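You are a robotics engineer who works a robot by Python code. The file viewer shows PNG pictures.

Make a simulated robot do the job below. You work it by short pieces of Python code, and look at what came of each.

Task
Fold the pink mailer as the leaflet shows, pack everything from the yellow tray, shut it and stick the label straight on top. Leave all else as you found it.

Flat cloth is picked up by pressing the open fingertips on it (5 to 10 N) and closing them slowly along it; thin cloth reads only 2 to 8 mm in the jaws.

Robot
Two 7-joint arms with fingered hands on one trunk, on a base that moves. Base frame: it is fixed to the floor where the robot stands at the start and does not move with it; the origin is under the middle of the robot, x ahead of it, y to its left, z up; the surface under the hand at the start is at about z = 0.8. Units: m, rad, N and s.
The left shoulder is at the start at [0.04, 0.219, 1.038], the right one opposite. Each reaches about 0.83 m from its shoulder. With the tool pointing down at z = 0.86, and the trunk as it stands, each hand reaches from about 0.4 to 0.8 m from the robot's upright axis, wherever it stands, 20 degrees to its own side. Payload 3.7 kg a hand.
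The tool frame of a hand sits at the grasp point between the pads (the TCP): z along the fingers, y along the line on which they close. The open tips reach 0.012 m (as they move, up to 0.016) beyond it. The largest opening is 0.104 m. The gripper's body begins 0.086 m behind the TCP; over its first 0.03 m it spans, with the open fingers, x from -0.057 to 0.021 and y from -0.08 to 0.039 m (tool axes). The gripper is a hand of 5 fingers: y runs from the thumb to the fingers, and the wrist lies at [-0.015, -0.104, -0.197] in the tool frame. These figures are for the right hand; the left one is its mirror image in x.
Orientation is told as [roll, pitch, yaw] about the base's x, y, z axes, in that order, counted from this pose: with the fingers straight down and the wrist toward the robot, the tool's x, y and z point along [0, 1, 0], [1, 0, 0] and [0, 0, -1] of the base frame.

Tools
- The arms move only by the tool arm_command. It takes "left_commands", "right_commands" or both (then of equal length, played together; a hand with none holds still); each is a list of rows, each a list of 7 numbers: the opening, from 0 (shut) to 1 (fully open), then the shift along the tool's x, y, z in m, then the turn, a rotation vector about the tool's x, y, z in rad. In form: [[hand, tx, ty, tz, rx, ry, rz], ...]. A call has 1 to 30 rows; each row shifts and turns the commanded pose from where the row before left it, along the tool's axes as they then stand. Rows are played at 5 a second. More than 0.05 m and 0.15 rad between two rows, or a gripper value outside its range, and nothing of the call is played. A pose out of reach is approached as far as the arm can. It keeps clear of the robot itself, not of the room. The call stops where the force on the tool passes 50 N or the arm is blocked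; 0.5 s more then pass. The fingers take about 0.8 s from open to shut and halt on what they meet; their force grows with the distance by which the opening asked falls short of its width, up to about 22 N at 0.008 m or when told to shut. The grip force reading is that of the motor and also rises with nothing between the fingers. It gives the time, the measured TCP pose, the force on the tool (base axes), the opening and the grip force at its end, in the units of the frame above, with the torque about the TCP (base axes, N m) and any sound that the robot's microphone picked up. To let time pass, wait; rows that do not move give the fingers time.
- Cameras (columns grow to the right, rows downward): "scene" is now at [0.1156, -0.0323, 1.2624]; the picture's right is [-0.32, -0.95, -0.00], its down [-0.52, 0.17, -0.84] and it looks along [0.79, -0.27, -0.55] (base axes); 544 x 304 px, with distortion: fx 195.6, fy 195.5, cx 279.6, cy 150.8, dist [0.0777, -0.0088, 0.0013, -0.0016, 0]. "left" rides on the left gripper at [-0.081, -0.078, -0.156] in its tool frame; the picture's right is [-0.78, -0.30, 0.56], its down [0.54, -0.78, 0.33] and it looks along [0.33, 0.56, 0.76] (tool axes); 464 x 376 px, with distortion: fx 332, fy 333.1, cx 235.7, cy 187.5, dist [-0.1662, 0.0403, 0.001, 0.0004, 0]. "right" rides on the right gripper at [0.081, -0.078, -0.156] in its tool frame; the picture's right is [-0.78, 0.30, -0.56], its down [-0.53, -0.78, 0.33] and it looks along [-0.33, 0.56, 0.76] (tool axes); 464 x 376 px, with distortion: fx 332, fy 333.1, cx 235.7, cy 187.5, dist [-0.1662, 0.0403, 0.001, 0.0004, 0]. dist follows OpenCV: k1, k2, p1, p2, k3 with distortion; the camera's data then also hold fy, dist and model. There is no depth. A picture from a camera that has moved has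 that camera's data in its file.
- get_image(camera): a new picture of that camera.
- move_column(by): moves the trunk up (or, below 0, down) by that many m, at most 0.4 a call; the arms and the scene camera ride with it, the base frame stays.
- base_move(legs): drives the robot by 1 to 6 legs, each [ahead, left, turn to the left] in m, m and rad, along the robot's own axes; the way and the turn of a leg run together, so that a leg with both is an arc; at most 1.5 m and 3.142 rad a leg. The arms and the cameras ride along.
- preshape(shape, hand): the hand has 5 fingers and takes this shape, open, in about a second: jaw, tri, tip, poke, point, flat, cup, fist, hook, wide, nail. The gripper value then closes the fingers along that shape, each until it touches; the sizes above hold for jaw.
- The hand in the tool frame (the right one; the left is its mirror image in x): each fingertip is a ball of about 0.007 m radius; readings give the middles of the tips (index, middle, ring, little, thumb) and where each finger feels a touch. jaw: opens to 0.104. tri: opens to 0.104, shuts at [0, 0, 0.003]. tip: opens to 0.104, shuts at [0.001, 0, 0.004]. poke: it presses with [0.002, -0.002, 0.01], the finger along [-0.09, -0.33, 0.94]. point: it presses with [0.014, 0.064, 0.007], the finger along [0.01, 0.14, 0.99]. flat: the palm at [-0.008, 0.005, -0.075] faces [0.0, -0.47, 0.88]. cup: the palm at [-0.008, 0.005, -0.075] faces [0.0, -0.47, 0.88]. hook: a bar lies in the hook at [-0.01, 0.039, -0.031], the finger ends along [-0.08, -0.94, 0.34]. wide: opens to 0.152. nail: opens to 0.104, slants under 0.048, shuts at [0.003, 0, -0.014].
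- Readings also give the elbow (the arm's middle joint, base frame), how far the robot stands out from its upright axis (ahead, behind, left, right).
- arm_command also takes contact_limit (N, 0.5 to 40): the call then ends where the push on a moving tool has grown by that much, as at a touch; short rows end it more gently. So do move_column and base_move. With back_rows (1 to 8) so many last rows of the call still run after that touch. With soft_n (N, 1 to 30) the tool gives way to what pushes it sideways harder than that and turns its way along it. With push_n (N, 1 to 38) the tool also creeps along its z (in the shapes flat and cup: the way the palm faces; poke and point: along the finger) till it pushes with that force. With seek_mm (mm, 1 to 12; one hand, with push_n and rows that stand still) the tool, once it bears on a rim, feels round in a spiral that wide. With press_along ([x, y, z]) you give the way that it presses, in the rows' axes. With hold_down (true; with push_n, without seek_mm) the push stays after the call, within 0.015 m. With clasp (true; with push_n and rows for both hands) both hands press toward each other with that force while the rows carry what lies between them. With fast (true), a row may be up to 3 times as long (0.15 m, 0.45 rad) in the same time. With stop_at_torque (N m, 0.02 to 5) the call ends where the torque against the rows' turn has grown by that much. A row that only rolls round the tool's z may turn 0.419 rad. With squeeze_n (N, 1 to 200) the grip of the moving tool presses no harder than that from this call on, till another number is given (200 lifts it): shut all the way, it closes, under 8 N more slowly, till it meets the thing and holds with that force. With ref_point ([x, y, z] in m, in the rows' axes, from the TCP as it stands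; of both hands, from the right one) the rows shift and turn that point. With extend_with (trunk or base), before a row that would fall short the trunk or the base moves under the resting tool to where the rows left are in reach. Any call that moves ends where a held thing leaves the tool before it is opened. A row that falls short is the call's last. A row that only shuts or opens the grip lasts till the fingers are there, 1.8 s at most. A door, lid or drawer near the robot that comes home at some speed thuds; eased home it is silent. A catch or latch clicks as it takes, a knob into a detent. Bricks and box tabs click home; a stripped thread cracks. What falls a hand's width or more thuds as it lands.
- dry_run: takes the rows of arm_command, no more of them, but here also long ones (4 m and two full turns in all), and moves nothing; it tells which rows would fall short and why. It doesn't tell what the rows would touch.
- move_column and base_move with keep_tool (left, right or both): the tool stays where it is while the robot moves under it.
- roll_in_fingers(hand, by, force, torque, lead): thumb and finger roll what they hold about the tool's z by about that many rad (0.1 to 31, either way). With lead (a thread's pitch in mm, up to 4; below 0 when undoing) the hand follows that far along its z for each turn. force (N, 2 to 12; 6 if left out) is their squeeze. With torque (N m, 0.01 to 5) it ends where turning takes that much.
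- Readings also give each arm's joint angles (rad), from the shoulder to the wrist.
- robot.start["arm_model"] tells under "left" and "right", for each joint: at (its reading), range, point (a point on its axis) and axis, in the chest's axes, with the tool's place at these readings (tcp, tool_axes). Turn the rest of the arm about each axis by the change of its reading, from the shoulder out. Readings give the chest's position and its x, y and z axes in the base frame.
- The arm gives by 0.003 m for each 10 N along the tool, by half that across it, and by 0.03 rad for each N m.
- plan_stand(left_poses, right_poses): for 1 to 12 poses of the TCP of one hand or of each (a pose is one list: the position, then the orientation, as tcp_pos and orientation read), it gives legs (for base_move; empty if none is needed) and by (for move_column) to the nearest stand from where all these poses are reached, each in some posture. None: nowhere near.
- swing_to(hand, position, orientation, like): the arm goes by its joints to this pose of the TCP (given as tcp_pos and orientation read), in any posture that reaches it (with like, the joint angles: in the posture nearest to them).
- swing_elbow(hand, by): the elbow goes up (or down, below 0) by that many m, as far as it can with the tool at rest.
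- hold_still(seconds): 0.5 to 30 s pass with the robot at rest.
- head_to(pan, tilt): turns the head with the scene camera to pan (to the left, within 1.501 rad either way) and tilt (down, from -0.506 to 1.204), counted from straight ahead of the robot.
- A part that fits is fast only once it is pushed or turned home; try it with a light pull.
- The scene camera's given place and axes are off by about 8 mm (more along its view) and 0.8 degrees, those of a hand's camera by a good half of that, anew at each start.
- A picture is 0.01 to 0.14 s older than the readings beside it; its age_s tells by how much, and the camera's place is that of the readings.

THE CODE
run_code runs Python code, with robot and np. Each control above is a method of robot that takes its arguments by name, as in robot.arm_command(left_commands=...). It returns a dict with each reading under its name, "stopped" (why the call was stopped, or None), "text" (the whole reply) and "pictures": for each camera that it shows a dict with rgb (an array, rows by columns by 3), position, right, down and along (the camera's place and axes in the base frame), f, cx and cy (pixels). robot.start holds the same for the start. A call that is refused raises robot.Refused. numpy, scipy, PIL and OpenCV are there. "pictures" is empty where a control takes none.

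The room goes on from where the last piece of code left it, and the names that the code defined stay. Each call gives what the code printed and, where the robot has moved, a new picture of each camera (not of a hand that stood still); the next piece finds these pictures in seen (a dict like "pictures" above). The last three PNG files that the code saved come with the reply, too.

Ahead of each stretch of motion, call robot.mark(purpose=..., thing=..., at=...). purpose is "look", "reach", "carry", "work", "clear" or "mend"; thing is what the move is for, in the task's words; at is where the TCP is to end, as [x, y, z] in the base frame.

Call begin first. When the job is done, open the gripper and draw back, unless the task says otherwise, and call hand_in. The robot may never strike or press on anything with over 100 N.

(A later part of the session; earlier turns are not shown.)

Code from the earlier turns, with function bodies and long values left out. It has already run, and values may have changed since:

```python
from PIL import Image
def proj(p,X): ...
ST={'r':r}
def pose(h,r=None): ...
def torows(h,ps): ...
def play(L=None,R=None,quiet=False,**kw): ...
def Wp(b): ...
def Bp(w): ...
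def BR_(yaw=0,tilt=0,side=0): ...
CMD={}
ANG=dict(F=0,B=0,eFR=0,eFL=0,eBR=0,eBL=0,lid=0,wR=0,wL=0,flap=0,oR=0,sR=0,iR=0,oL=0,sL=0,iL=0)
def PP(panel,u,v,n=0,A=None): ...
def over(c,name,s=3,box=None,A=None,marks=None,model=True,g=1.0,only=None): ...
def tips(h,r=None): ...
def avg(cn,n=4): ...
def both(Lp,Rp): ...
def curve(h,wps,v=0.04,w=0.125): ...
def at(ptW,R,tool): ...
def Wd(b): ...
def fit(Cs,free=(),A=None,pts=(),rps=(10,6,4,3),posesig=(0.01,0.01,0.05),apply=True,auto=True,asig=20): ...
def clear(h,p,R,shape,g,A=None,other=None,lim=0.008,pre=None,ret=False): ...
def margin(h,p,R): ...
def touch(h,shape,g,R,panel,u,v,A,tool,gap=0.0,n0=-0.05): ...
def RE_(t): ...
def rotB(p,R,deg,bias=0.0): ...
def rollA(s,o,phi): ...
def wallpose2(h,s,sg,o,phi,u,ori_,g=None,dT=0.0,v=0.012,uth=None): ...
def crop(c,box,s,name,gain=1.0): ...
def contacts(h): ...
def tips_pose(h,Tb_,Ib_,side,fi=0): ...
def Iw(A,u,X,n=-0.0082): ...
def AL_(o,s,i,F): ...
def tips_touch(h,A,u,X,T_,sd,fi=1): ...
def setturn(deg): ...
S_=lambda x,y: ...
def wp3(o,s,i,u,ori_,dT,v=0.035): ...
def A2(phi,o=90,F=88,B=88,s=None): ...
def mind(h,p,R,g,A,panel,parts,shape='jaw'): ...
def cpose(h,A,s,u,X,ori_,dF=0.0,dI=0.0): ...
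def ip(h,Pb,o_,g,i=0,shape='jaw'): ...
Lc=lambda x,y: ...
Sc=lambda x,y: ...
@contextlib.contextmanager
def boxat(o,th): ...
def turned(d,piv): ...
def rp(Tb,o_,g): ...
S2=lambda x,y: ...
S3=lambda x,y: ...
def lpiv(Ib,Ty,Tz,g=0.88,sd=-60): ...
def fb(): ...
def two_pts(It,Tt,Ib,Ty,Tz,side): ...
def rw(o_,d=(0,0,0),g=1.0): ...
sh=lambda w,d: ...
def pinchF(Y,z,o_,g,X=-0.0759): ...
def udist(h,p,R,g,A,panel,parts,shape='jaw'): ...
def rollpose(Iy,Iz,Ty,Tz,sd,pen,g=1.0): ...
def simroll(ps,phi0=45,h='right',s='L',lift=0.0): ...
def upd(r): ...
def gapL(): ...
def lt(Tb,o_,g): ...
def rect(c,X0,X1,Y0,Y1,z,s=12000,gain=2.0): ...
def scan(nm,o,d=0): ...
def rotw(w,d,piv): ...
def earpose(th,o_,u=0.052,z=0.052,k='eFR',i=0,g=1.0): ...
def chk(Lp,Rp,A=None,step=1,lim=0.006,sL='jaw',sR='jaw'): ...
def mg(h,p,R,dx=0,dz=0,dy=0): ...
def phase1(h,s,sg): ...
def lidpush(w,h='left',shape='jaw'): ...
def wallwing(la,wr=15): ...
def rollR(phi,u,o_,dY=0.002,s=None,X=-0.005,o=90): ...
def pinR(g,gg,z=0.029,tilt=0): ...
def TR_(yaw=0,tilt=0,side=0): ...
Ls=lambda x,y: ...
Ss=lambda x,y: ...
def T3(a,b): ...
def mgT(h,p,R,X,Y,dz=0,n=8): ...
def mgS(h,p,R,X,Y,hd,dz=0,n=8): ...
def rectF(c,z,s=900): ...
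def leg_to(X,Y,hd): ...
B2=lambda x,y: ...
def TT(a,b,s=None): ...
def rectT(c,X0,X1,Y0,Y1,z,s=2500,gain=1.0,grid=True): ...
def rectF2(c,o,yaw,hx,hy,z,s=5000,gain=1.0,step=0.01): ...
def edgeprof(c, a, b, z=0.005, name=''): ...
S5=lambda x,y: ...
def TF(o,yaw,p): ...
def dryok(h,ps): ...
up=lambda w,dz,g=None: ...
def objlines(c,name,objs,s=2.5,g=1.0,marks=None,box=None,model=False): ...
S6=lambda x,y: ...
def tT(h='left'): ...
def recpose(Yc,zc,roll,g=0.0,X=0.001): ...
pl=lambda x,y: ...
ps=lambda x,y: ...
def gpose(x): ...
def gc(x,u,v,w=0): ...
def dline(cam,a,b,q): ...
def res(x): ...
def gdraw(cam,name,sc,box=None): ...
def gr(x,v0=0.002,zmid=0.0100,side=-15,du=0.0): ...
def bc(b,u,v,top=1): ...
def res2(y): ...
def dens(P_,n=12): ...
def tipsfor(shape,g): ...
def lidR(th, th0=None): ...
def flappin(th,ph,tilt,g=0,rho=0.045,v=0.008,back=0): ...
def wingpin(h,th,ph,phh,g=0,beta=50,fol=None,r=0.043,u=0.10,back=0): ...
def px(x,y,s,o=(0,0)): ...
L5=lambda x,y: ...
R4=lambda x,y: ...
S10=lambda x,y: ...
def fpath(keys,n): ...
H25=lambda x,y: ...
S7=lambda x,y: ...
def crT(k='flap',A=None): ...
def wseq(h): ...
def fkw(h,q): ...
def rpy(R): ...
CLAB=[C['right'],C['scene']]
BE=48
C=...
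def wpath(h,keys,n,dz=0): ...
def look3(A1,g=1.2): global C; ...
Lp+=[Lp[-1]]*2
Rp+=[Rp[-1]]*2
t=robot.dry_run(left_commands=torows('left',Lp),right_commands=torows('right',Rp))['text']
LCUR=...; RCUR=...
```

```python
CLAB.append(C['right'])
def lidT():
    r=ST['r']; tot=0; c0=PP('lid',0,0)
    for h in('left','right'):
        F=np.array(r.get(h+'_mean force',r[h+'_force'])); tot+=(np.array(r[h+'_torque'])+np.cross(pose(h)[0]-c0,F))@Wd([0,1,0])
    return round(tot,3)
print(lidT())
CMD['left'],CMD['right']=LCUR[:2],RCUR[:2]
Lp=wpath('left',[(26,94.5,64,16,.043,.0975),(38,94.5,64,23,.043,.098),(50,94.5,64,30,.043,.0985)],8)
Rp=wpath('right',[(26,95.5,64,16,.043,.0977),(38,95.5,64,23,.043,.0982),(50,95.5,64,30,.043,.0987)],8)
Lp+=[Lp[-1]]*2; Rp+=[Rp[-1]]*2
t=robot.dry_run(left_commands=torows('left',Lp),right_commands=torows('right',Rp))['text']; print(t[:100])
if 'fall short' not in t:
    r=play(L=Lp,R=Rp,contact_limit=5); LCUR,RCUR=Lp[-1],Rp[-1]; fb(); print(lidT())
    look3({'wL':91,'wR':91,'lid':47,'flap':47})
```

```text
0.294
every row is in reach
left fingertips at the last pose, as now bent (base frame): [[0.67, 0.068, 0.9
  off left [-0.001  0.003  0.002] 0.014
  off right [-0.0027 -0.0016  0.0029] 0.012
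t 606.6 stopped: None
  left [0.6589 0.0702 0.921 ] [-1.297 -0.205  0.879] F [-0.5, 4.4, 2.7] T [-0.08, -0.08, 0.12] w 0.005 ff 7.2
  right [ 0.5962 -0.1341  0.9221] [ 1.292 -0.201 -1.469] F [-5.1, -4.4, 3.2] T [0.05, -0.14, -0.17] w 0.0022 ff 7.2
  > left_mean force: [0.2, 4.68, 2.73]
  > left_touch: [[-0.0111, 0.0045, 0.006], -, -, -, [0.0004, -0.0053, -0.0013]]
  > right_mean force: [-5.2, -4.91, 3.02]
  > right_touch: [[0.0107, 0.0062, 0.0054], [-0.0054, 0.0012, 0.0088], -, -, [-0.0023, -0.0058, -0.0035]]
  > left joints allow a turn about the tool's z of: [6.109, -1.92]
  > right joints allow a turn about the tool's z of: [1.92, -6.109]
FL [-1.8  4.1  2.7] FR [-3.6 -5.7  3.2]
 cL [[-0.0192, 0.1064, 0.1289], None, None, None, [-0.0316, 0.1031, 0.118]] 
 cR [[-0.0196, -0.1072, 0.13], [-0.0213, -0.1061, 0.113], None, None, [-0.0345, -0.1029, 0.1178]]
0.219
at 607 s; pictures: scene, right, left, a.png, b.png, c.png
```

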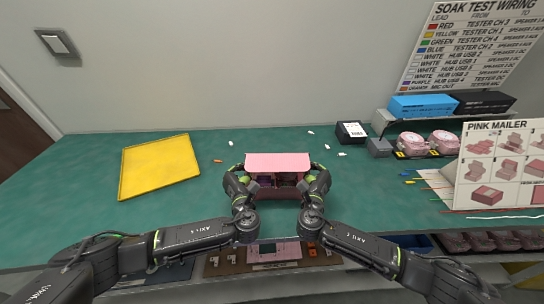

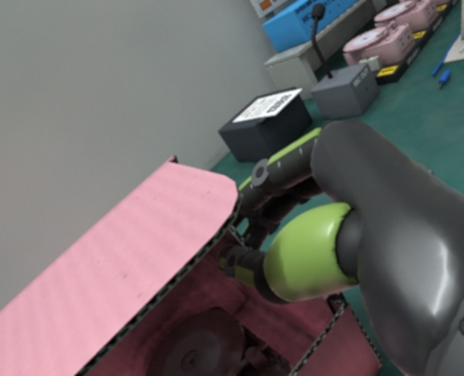

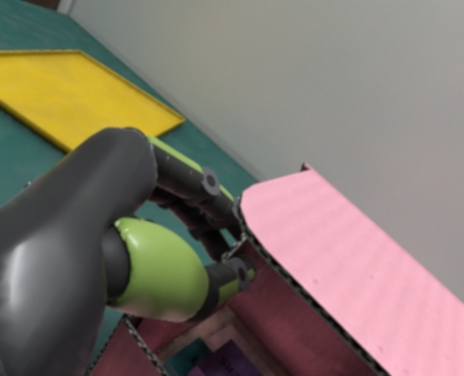

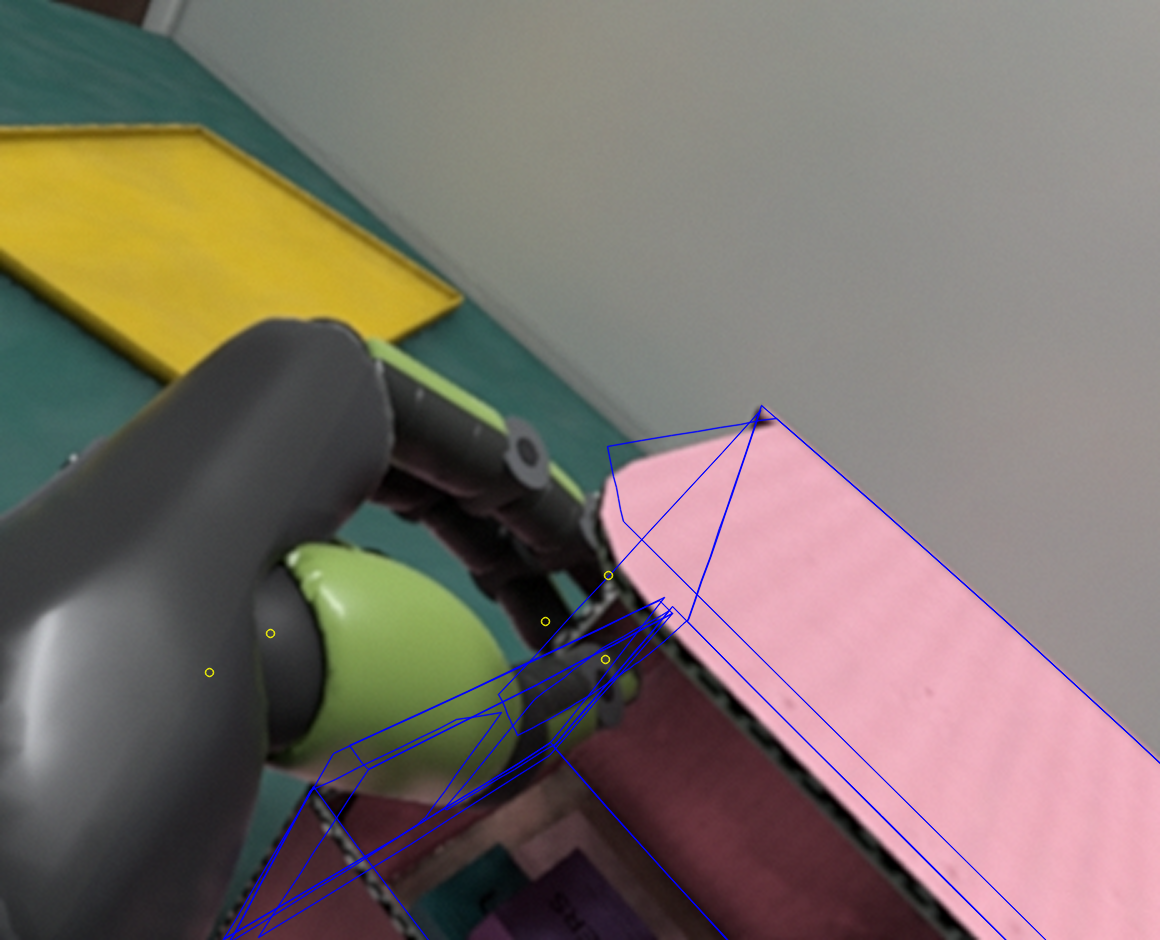

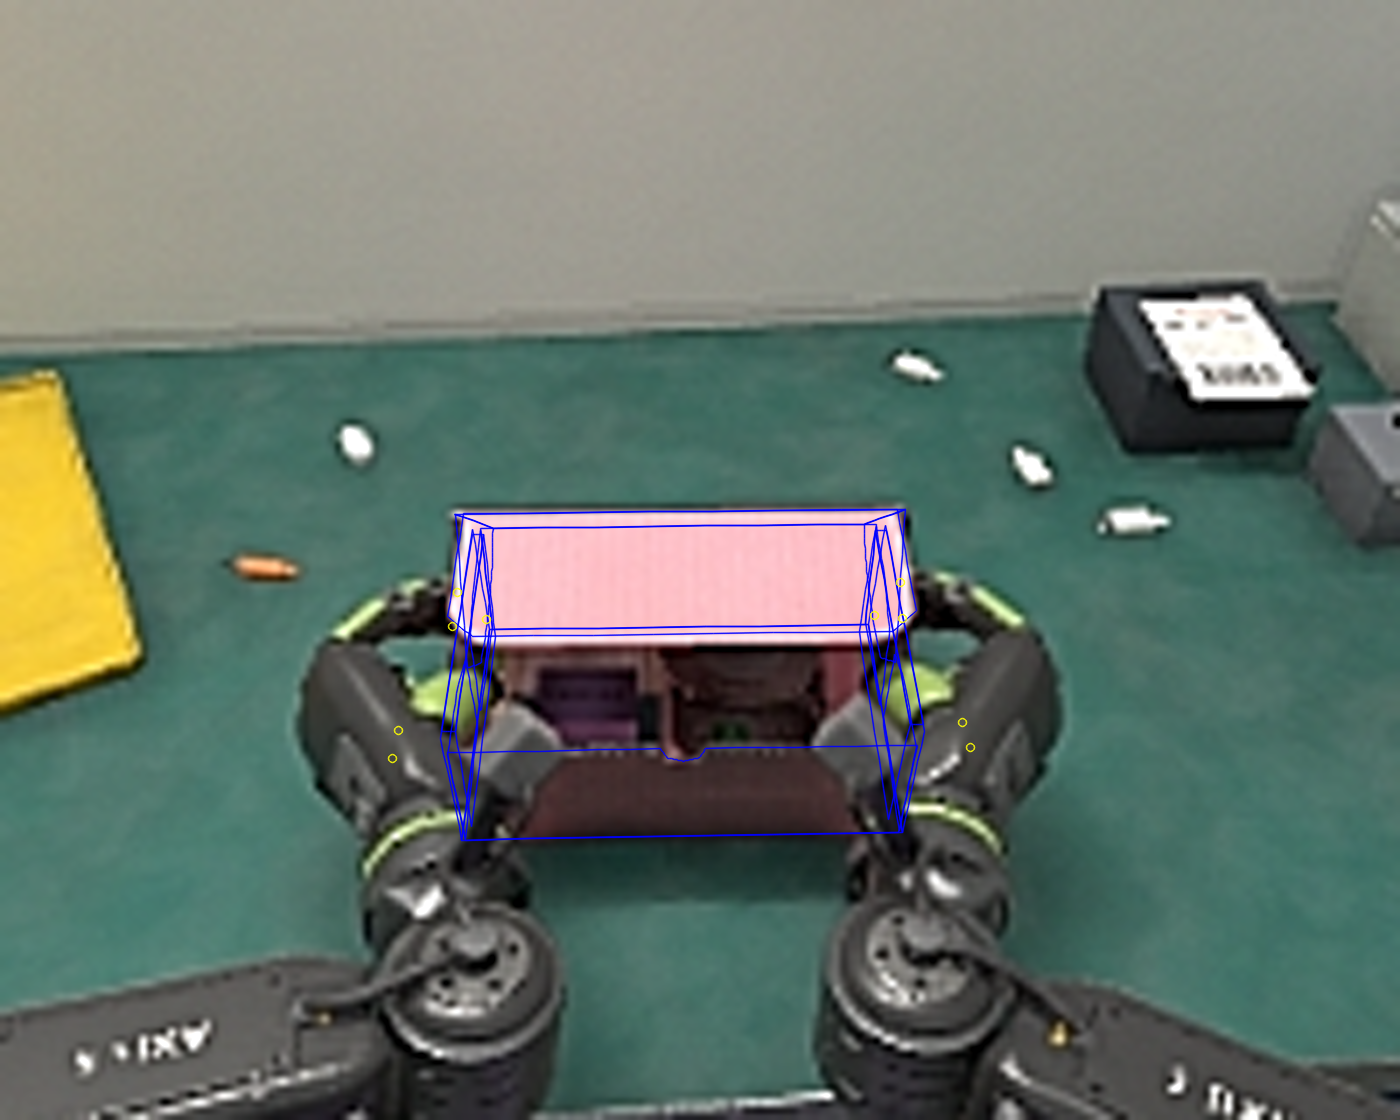

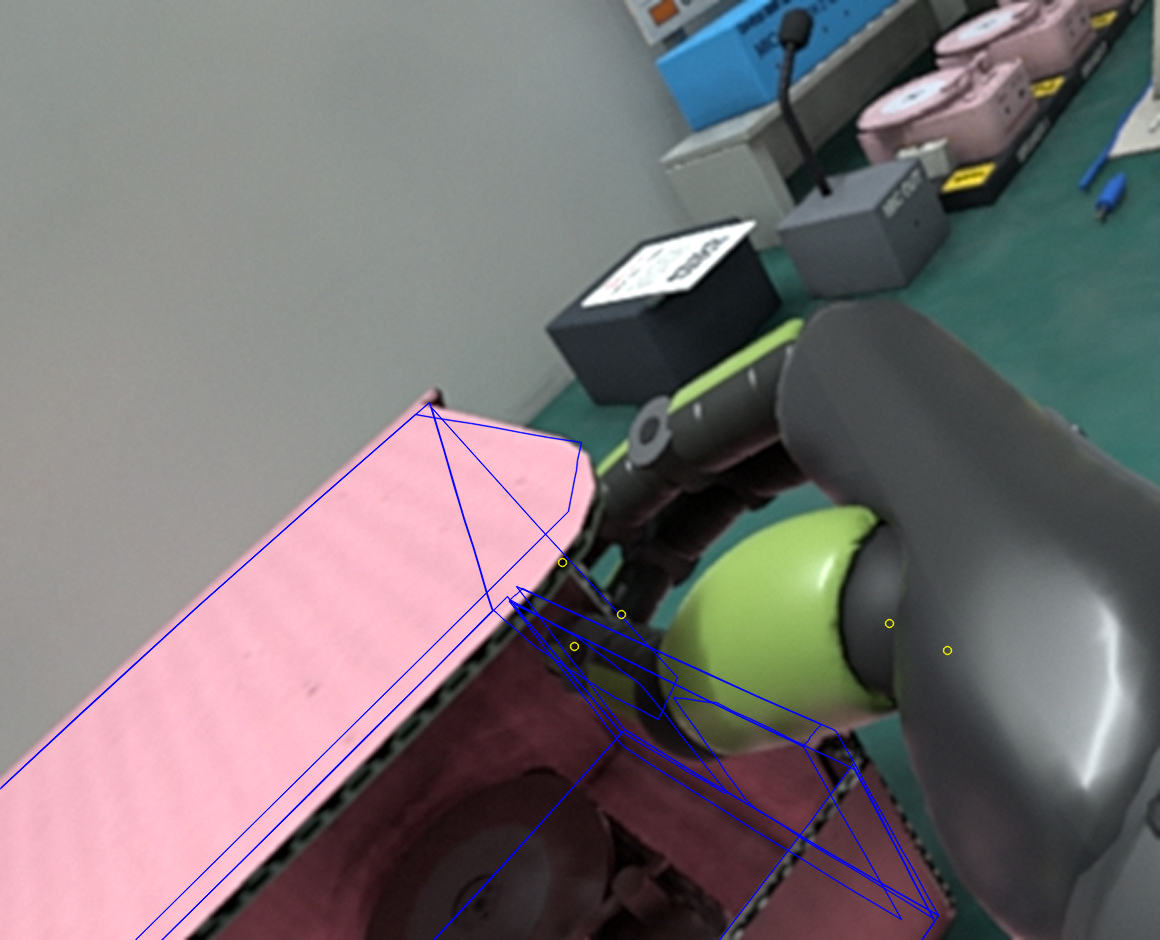

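```python
CLAB.append(C['right'])
ANG.update(lid=47,flap=52,wL=89,wR=89)
def lidp(th,R,u=0.075,v=0.035,gap=0.0,ph=60):
    p,n,nm=touch('left','tri',0.0,R,'lid',u,v,{'lid':th,'flap':ph},np.array([0,0,0.004]),gap=gap); return (p,R,0.0),nm
TH=np.array([0,-0.0595,0.003])
def flp(th,ph,R,rho=0.05,v=-0.025,n=-0.0085):
    return (at(PP('flap',rho,v,n,{'lid':th,'flap':ph}),R,TH),R,1.0)
for oL,oR in (((-35,0,-15),(25,38,10)),((-45,10,-10),(30,40,10)),((-20,0,-30),(20,40,15))):
    RL=BR_(*oL); RR=BR_(*oR); print(oL,oR)
    for th,ph in ((47,52),(52,80),(57,103),(67,103),(90,85)):
        l,nm=lidp(th,RL,ph=ph); r_=flp(min(th,67),ph if th<90 else 103,RR); A={'lid':th,'flap':ph}
        print('  ',th,ph,nm,margin('left',l[0],RL),margin('right',r_[0],RR),'L:',clear('left',l[0],RL,'tri',0,A=A,other=(r_[0],RR,'tri',1.0),lim=0.006),'| R:',clear('right',r_[0],RR,'tri',1.0,A=A,lim=0.01) if th<90 else '')
```

```text
(-35, 0, -15) (25, 38, 10)
   47 52 thumb3 0.66 0.64 L: thumb3/lid- -0, thumb1/other index3 22 | R: thumb3/flap- 0
   52 80 thumb3 0.68 0.68 L: thumb3/lid- -0, thumb1/other index3 17 | R: thumb3/flap- 0
   57 103 thumb3 0.69 0.76 L: thumb3/lid- -0, index3/lid- 6, index1/other middle3 11 | R: thumb3/flap- 0
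   67 103 thumb3 0.71 0.78 L: thumb3/lid- -0, index1/other middle3 4, middle3/lid- 5, index3/lid- 5 | R: thumb3/flap- 0
   90 85 middle3 0.73 0.78 L: middle3/lid- -0, thumb3/lid- 2, palm/other index3 3, index3/lid- 4 | R: 
(-45, 10, -10) (30, 40, 10)
   47 52 thumb3 0.74 0.66 L: thumb3/lid- -0, index3/lid- 6, palm/other index3 19 | R: thumb3/flap- 0
   52 80 thumb3 0.75 0.70 L: thumb3/lid- -0, index3/lid- 6, palm/other index3 14 | R: thumb3/flap- 0
   57 103 thumb3 0.76 0.78 L: thumb3/lid- -0, index1/other middle3 1, index3/lid- 5 | R: thumb3/flap- 0
   67 103 thumb3 0.78 0.81 L: index1/other middle3 -4, thumb3/lid- -0, index3/lid- 5 | R: thumb3/flap- 0
   90 85 thumb3 0.80 0.81 L: palm/other index3 -6, thumb3/lid- -0, middle3/lid- 1, index3/lid- 3 | R: 
(-20, 0, -30) (20, 40, 15)
   47 52 thumb3 0.73 0.63 L: thumb3/lid- -0 | R: thumb3/flap- 0
   52 80 thumb3 0.74 0.67 L: thumb3/lid- -0 | R: thumb3/flap- 0
   57 103 thumb3 0.75 0.75 L: thumb3/lid- -0, middle3/lid- 6 | R: thumb3/flap- 0
   67 103 thumb3 0.77 0.78 L: thumb3/lid- -0, middle3/lid- 3, index2/other index3 22 | R: thumb3/flap- 0
   90 85 middle3 0.79 0.78 L: middle3/lid- -0, thumb3/lid- 4 | R:
at 607 s; pictures: none, as the robot has not moved
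```

```python
RL=BR_(-20,0,-30); RR=BR_(20,40,15)
CMD['left'],CMD['right']=LCUR[:2],RCUR[:2]
rl=wingpin('left',49,90.5,64,beta=BE,fol=30,u=0.0995); rr=wingpin('right',49,91.5,64,beta=BE,fol=30,u=0.0995)
Lp=[rl,rl[:2]+(0.16,),rl[:2]+(0.28,)]; Rp=[rr,rr[:2]+(0.16,),rr[:2]+(0.28,)]
robot.mark(purpose='clear',thing='lid wings',at=(rl[0]+Wd([-0.06,0.015,0.015])).tolist())
r=play(L=Lp,R=Rp); LCUR,RCUR=Lp[-1],Rp[-1]; fb()
look3({})
CMD['left'],CMD['right']=LCUR[:2],RCUR[:2]
L1,_=lidp(47,RL,v=0.04,gap=0.012,ph=52); R1=flp(47,52,RR,v=-0.03,n=-0.024)
Lp=curve('left',[(rl[0]+Wd([-0.035,0.004,0.004]),rl[1],0.28),(rl[0]+Wd([-0.065,0.03,0.02]),rl[1],0.25),(Wp([-0.06,0.175,0.185]),BR_(35,12,-50),0.1),(Wp([0.01,0.12,0.205]),BR_(0,3,-38),0.0),(L1[0]+Wd([0.008,0.012,0.022]),RL,0),L1],v=0.035,w=0.13)
Rp=curve('right',[(rr[0]+Wd([-0.035,-0.004,0.004]),rr[1],0.28),(rr[0]+Wd([-0.07,-0.03,0.02]),rr[1],0.3),(Wp([-0.10,-0.165,0.205]),BR_(-35,25,50),0.55),(Wp([-0.06,-0.095,0.255]),BR_(0,35,28),0.9),(R1[0]+Wd([0,-0.008,0.012]),RR,1.0),R1],v=0.035,w=0.13)
Lp,Rp=both(Lp,Rp); print(len(Lp),Bp(L1[0]),Bp(R1[0]))
chk(Lp,Rp,lim=0.008,sL='tri',sR='tri'); print(dryok('left',Lp),dryok('right',Rp))
```

```text
t 608.5 stopped: None
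  left [0.6609 0.0718 0.9209] [-1.285 -0.209  0.867] F [-0.1, -0.1, 0.2] T [-0.01, 0.0, -0.01] w 0.0304 ff 0.0
  right [ 0.5967 -0.135   0.922 ] [ 1.281 -0.2   -1.453] F [-1.0, 0.1, -0.5] T [-0.01, 0.02, -0.01] w 0.0281 ff 0.0
  > left_mean force: [-0.04, -0.08, -0.02]
  > right_mean force: [0.13, -0.11, 0.07]
  > left joints allow a turn about the tool's z of: [6.109, -1.92]
  > right joints allow a turn about the tool's z of: [1.92, -6.109]
FL [-0.1 -0.1  0.2] FR [-1.  -0.2 -0.5]
 cL None 
 cR None
16 [0.0435 0.0419 0.156 ] [-0.0332 -0.0158  0.2406]
True True
at 608 s; pictures: scene, right, left, a.png, b.png, c.png
```

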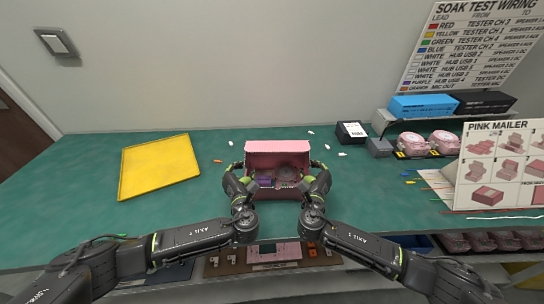

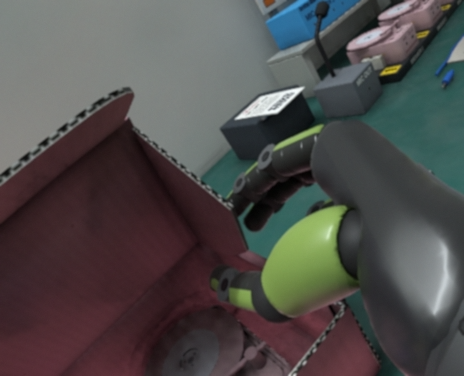

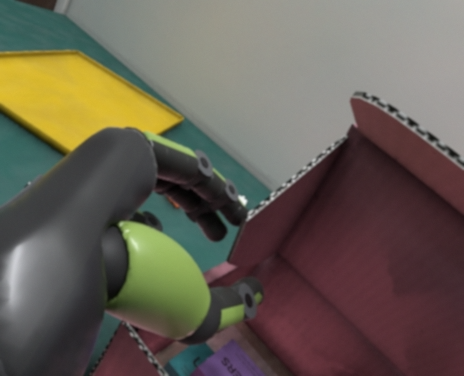

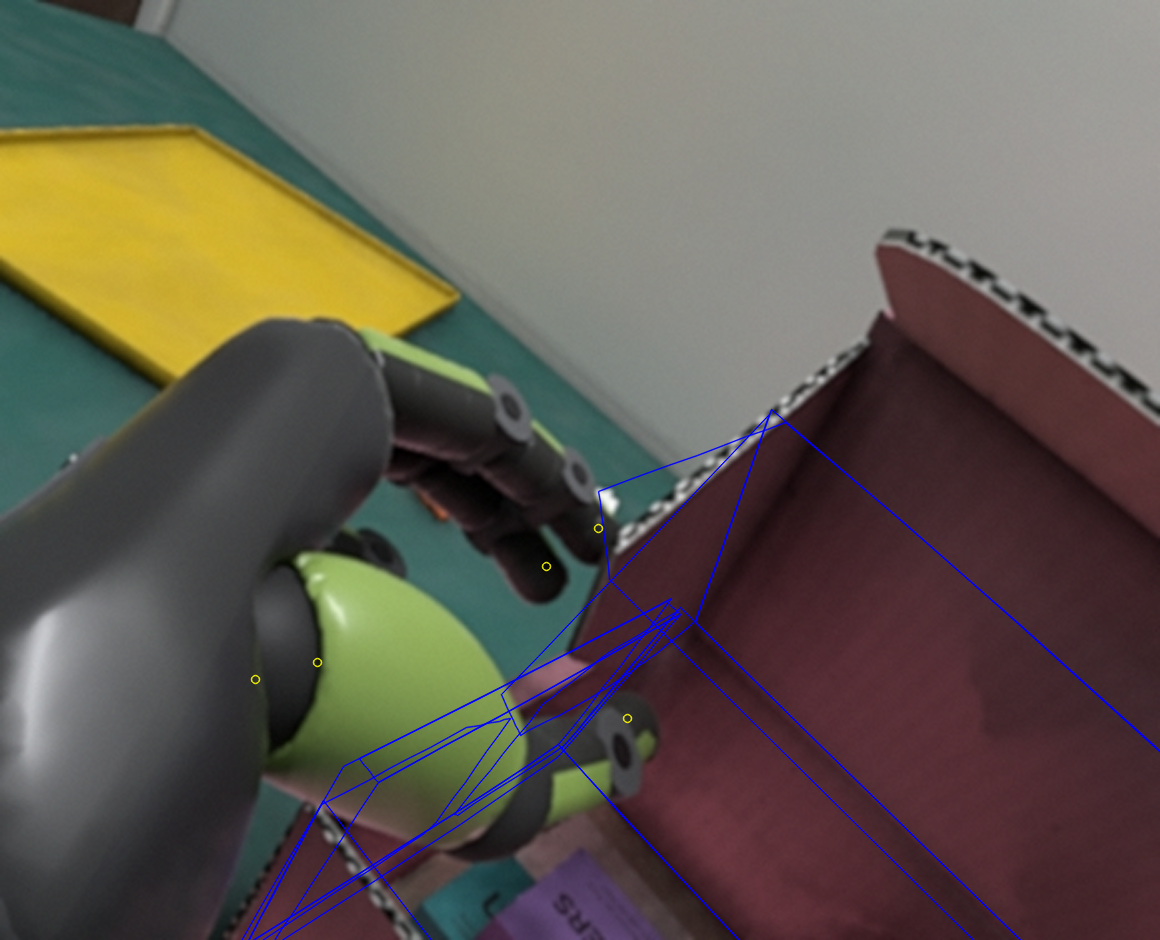

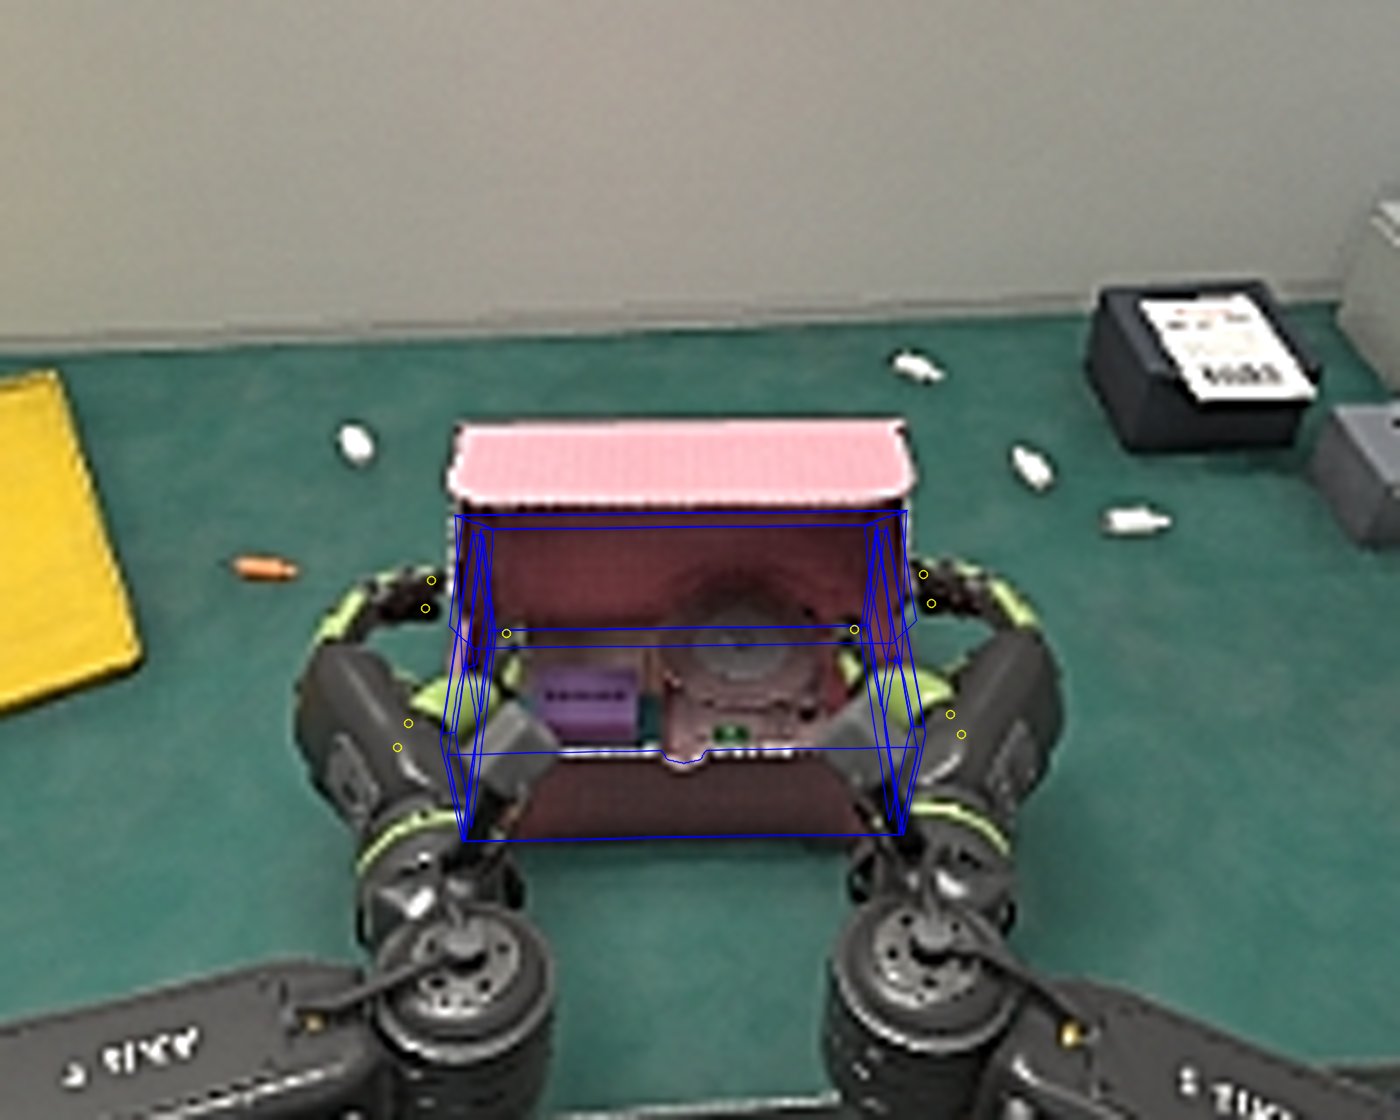

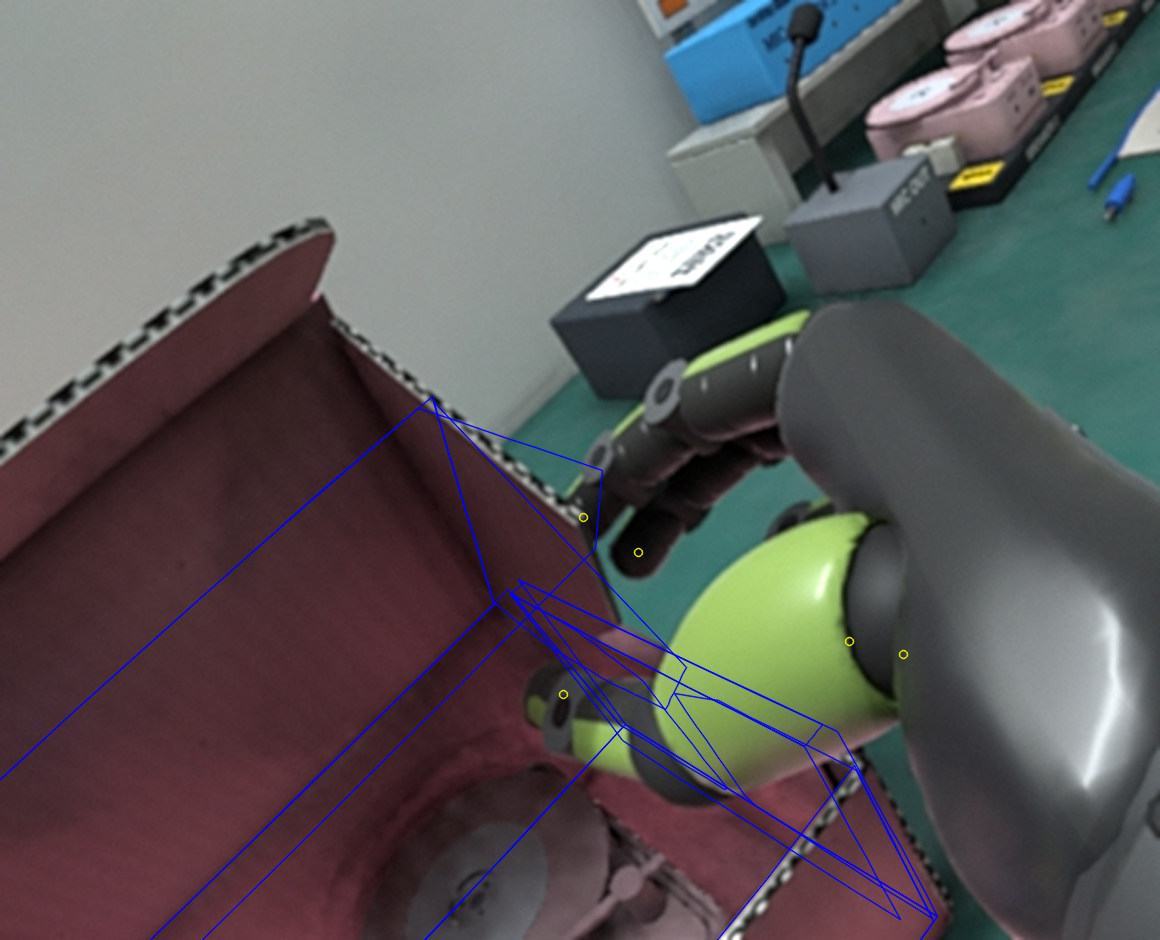

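```python
C={k:avg(k,4) for k in('scene','left','right')}
cl,cr,cs=C['left'],C['right'],C['scene']
S7b=lambda x,y:px(x,y,7,(180,80))
pts=[(cl,'lid',(0.142,0.107),H25(881,313)),(cl,'wL',(0.074,-0.109),H25(614,553)),(cl,'wL',(0.074,-0.06),H25(569,654)),(cl,'F',(0.0813,-0.1145),H25(313,808)),
(cr,'lid',(0.142,-0.107),H25(320,295)),(cr,'wR',(0.074,0.109),H25(582,524)),(cr,'wR',(0.074,0.06),H25(620,622)),(cr,'F',(0.0813,0.1145),H25(862,772)),(cr,'base',(-0.0759,-0.1164),H25(948,918)),
(cs,'lid',(0.142,0.107),S7b(458,427)),(cs,'lid',(0.142,-0.107),S7b(905,421)),(cs,'flap',(0.077,0.085),S7b(480,508)),(cs,'flap',(0.077,-0.085),S7b(885,503)),(cs,'F',(0.0703,0),S7b(683,766))]
A_=fit([cl,cr,cs],['lid','flap','wL','wR','B'],A={'lid':30,'flap':50,'wL':82,'wR':82},pts=pts,auto=False,apply=True,posesig=(0.002,0.002,0.01))
for c_,k,uv,q in pts: print('LRS'[[id(cl),id(cr),id(cs)].index(id(c_))],k,uv,(proj(c_,PP(k,*uv))[0]-q).round(1))
im1=over(cl,None,8,(180,200,320,320),model=False,g=1.8); im2=over(cr,None,8,(160,190,300,310),model=False,g=1.8)
Image.fromarray(im1).save('a.png'); Image.fromarray(im2).save('b.png')
for k,sg in(('wL',-1),('wR',1)):
    print(k,[Bp(PP(k,a,sg*b)).round(4).tolist() for a,b in((0.02,0.007),(0.037,0.019),(0.056,0.037),(0.074,0.06),(0.074,0.109))])
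```

```text
n [] rms 2.09 shift(box axes) [-0.0027 -0.0001] turn 0.17 {'lid': (np.float64(31.5), np.float64(1.9)), 'flap': (np.float64(50.2), np.float64(0.7)), 'wL': (np.float64(86.8), np.float64(0.6)), 'wR': (np.float64(85.8), np.float64(0.7)), 'B': (np.float64(86.4), np.float64(1.4))}
L lid (0.142, 0.107) [1.2 1.9]
L wL (0.074, -0.109) [ 0.4 -1.7]
L wL (0.074, -0.06) [-0.2  0.9]
L F (0.0813, -0.1145) [-0.2 -0.4]
R lid (0.142, -0.107) [-0.1  5.5]
R wR (0.074, 0.109) [-0.2 -0.6]
R wR (0.074, 0.06) [0.6 2.5]
R F (0.0813, 0.1145) [ 0.4 -1.6]
R base (-0.0759, -0.1164) [-1.2  0.4]
S lid (0.142, 0.107) [-0.2  0.3]
S lid (0.142, -0.107) [-0.4  0.5]
S flap (0.077, 0.085) [ 0.8 -0. ]
S flap (0.077, -0.085) [-0.8 -0. ]
S F (0.0703, 0) [0.2 0.1]
wL [[0.06, 0.1081, 0.079], [0.0394, 0.1091, 0.0817], [0.0142, 0.1102, 0.0887], [-0.0124, 0.1112, 0.1006], [-0.0353, 0.1112, 0.1439]]
wR [[0.06, -0.1085, 0.079], [0.0394, -0.1097, 0.0817], [0.0143, -0.1111, 0.0887], [-0.0124, -0.1124, 0.1006], [-0.0353, -0.1124, 0.144]]
at 608 s; pictures: a.png, b.png
```

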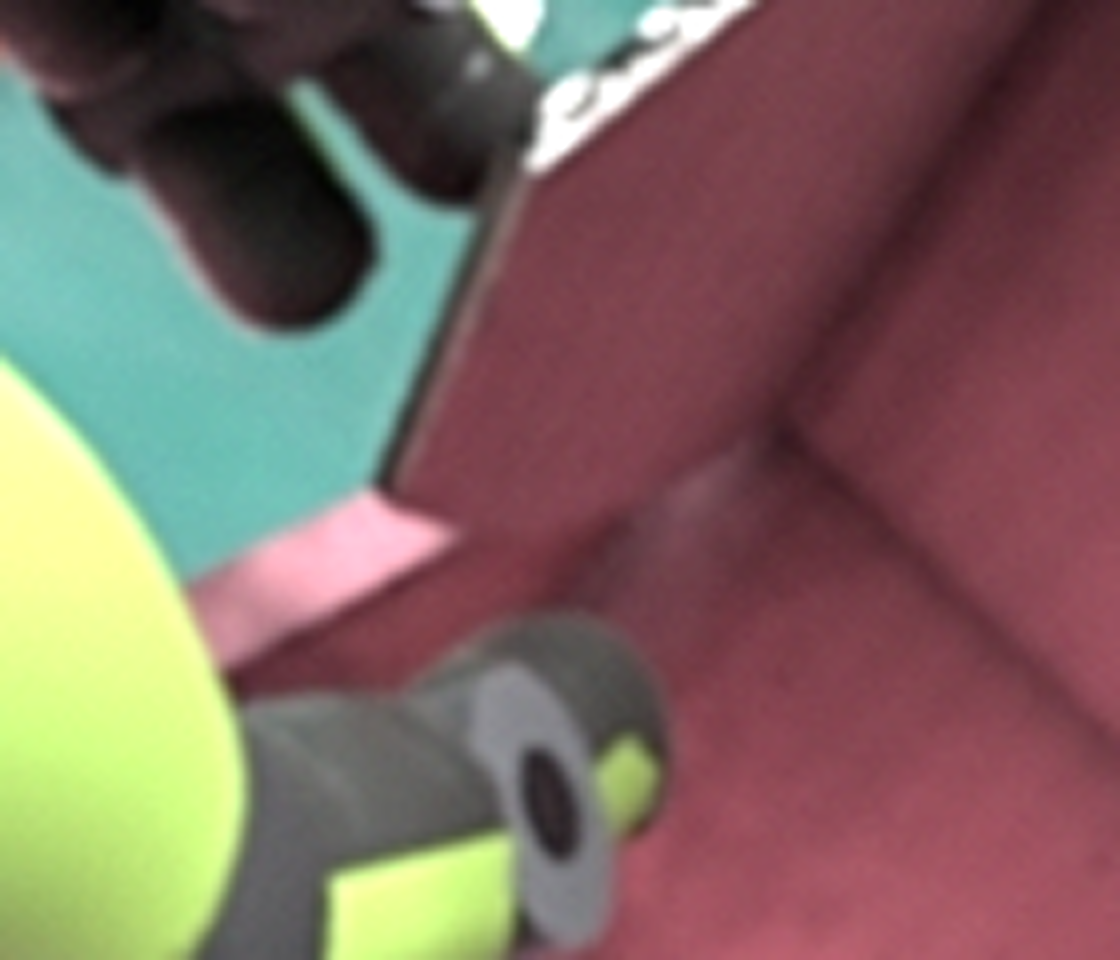

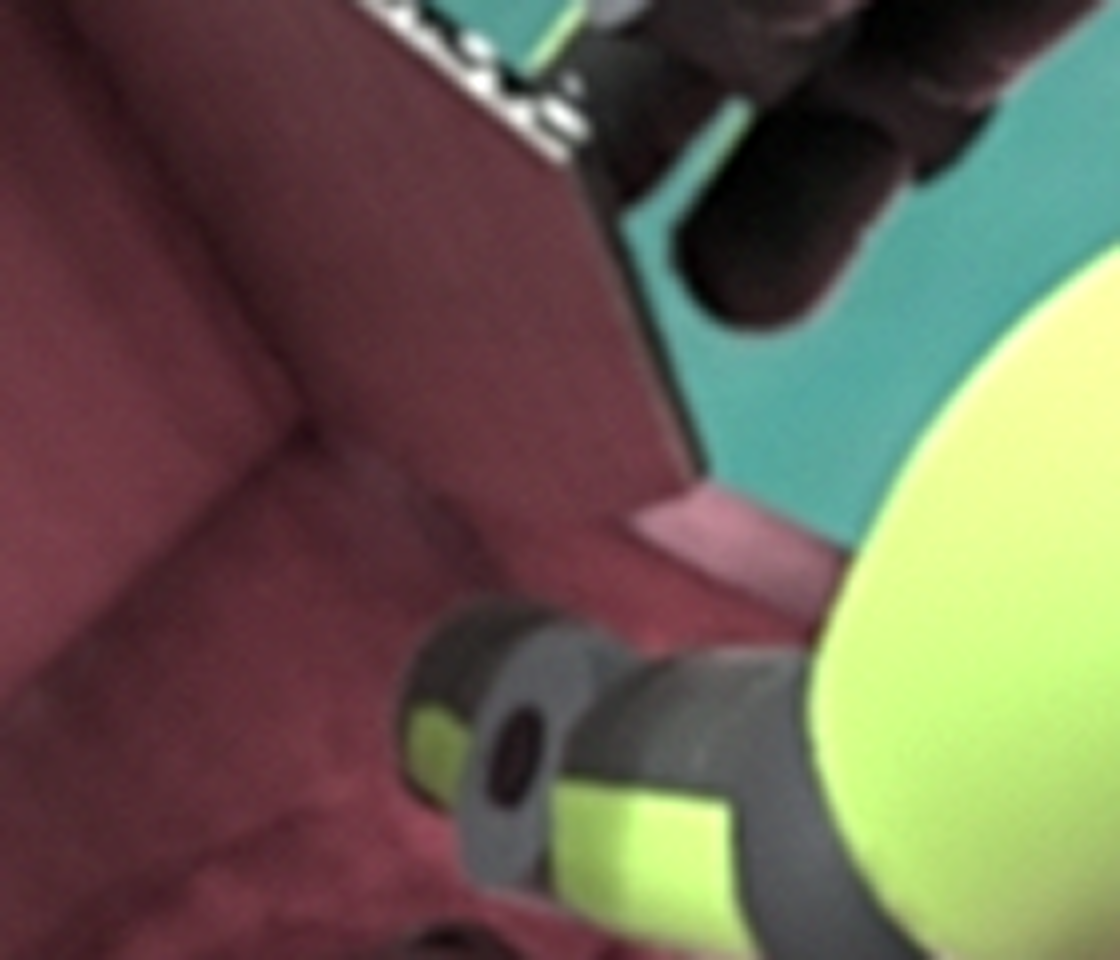

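```python
CMD['left'],CMD['right']=LCUR[:2],RCUR[:2]
L1,_=lidp(31.5,RL,v=0.04,gap=0.012,ph=50); R1=flp(31.5,50,RR,v=-0.03,n=-0.02)
Lp=curve('left',[(rl[0]+Wd([-0.03,0.003,0.0]),rl[1],0.28),(rl[0]+Wd([-0.05,0.04,0.012]),rl[1],0.22),(Wp([-0.035,0.18,0.18]),BR_(35,12,-50),0.1),(Wp([0.04,0.135,0.21]),BR_(0,3,-38),0.0),(L1[0]+Wd([0.012,0.025,0.025]),RL,0),L1],v=0.035,w=0.13)
Rp=curve('right',[(rr[0]+Wd([-0.03,-0.003,0.0]),rr[1],0.28),(rr[0]+Wd([-0.055,-0.045,0.015]),rr[1],0.3),(Wp([-0.085,-0.18,0.22]),BR_(-35,25,50),0.55),(Wp([-0.035,-0.11,0.29]),BR_(0,35,28),0.9),(R1[0]+Wd([0,-0.012,0.012]),RR,1.0),R1],v=0.035,w=0.13)
Lp,Rp=both(Lp,Rp); print(len(Lp),Bp(L1[0]),Bp(R1[0]))
import io,contextlib
def chks(*a,**k):
    f=io.StringIO()
    with contextlib.redirect_stdout(f): chk(*a,**k)
    print(f.getvalue()); return f.getvalue()
o=chks(Lp,Rp,lim=0.005,sL='tri',sR='tri')
ok=dryok('left',Lp) and dryok('right',Rp)
if ok and not o:
    robot.mark(purpose='reach',thing='lid and flap of the pink mailer',at=R1[0].tolist())
    r=play(L=Lp,R=Rp); LCUR,RCUR=Lp[-1],Rp[-1]; fb()
    look3({})
```

```text
16 [0.0695 0.0419 0.164 ] [ 0.0111 -0.0159  0.2781]

t 612.3 stopped: None
  left [ 0.7306 -0.0205  0.9655] [-0.525  0.    -0.644] F [0.7, 0.1, 0.2] T [-0.02, 0.0, 0.0] w 0.0 ff 7.5
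  right [ 0.6583 -0.0574  1.0815] [ 0.268 -0.698  0.05 ] F [-0.1, -0.2, 0.8] T [0.03, 0.0, 0.0] w 0.098 ff 0.1
  > left joints allow a turn about the tool's z of: [0.524, -1.222]
  > right joints allow a turn about the tool's z of: [2.618, -5.76]
FL [0.6 0.3 0.2] FR [-0.  -0.2  0.8]
 cL None 
 cR None
at 612 s; pictures: scene, right, left, a.png, b.png, c.png
```

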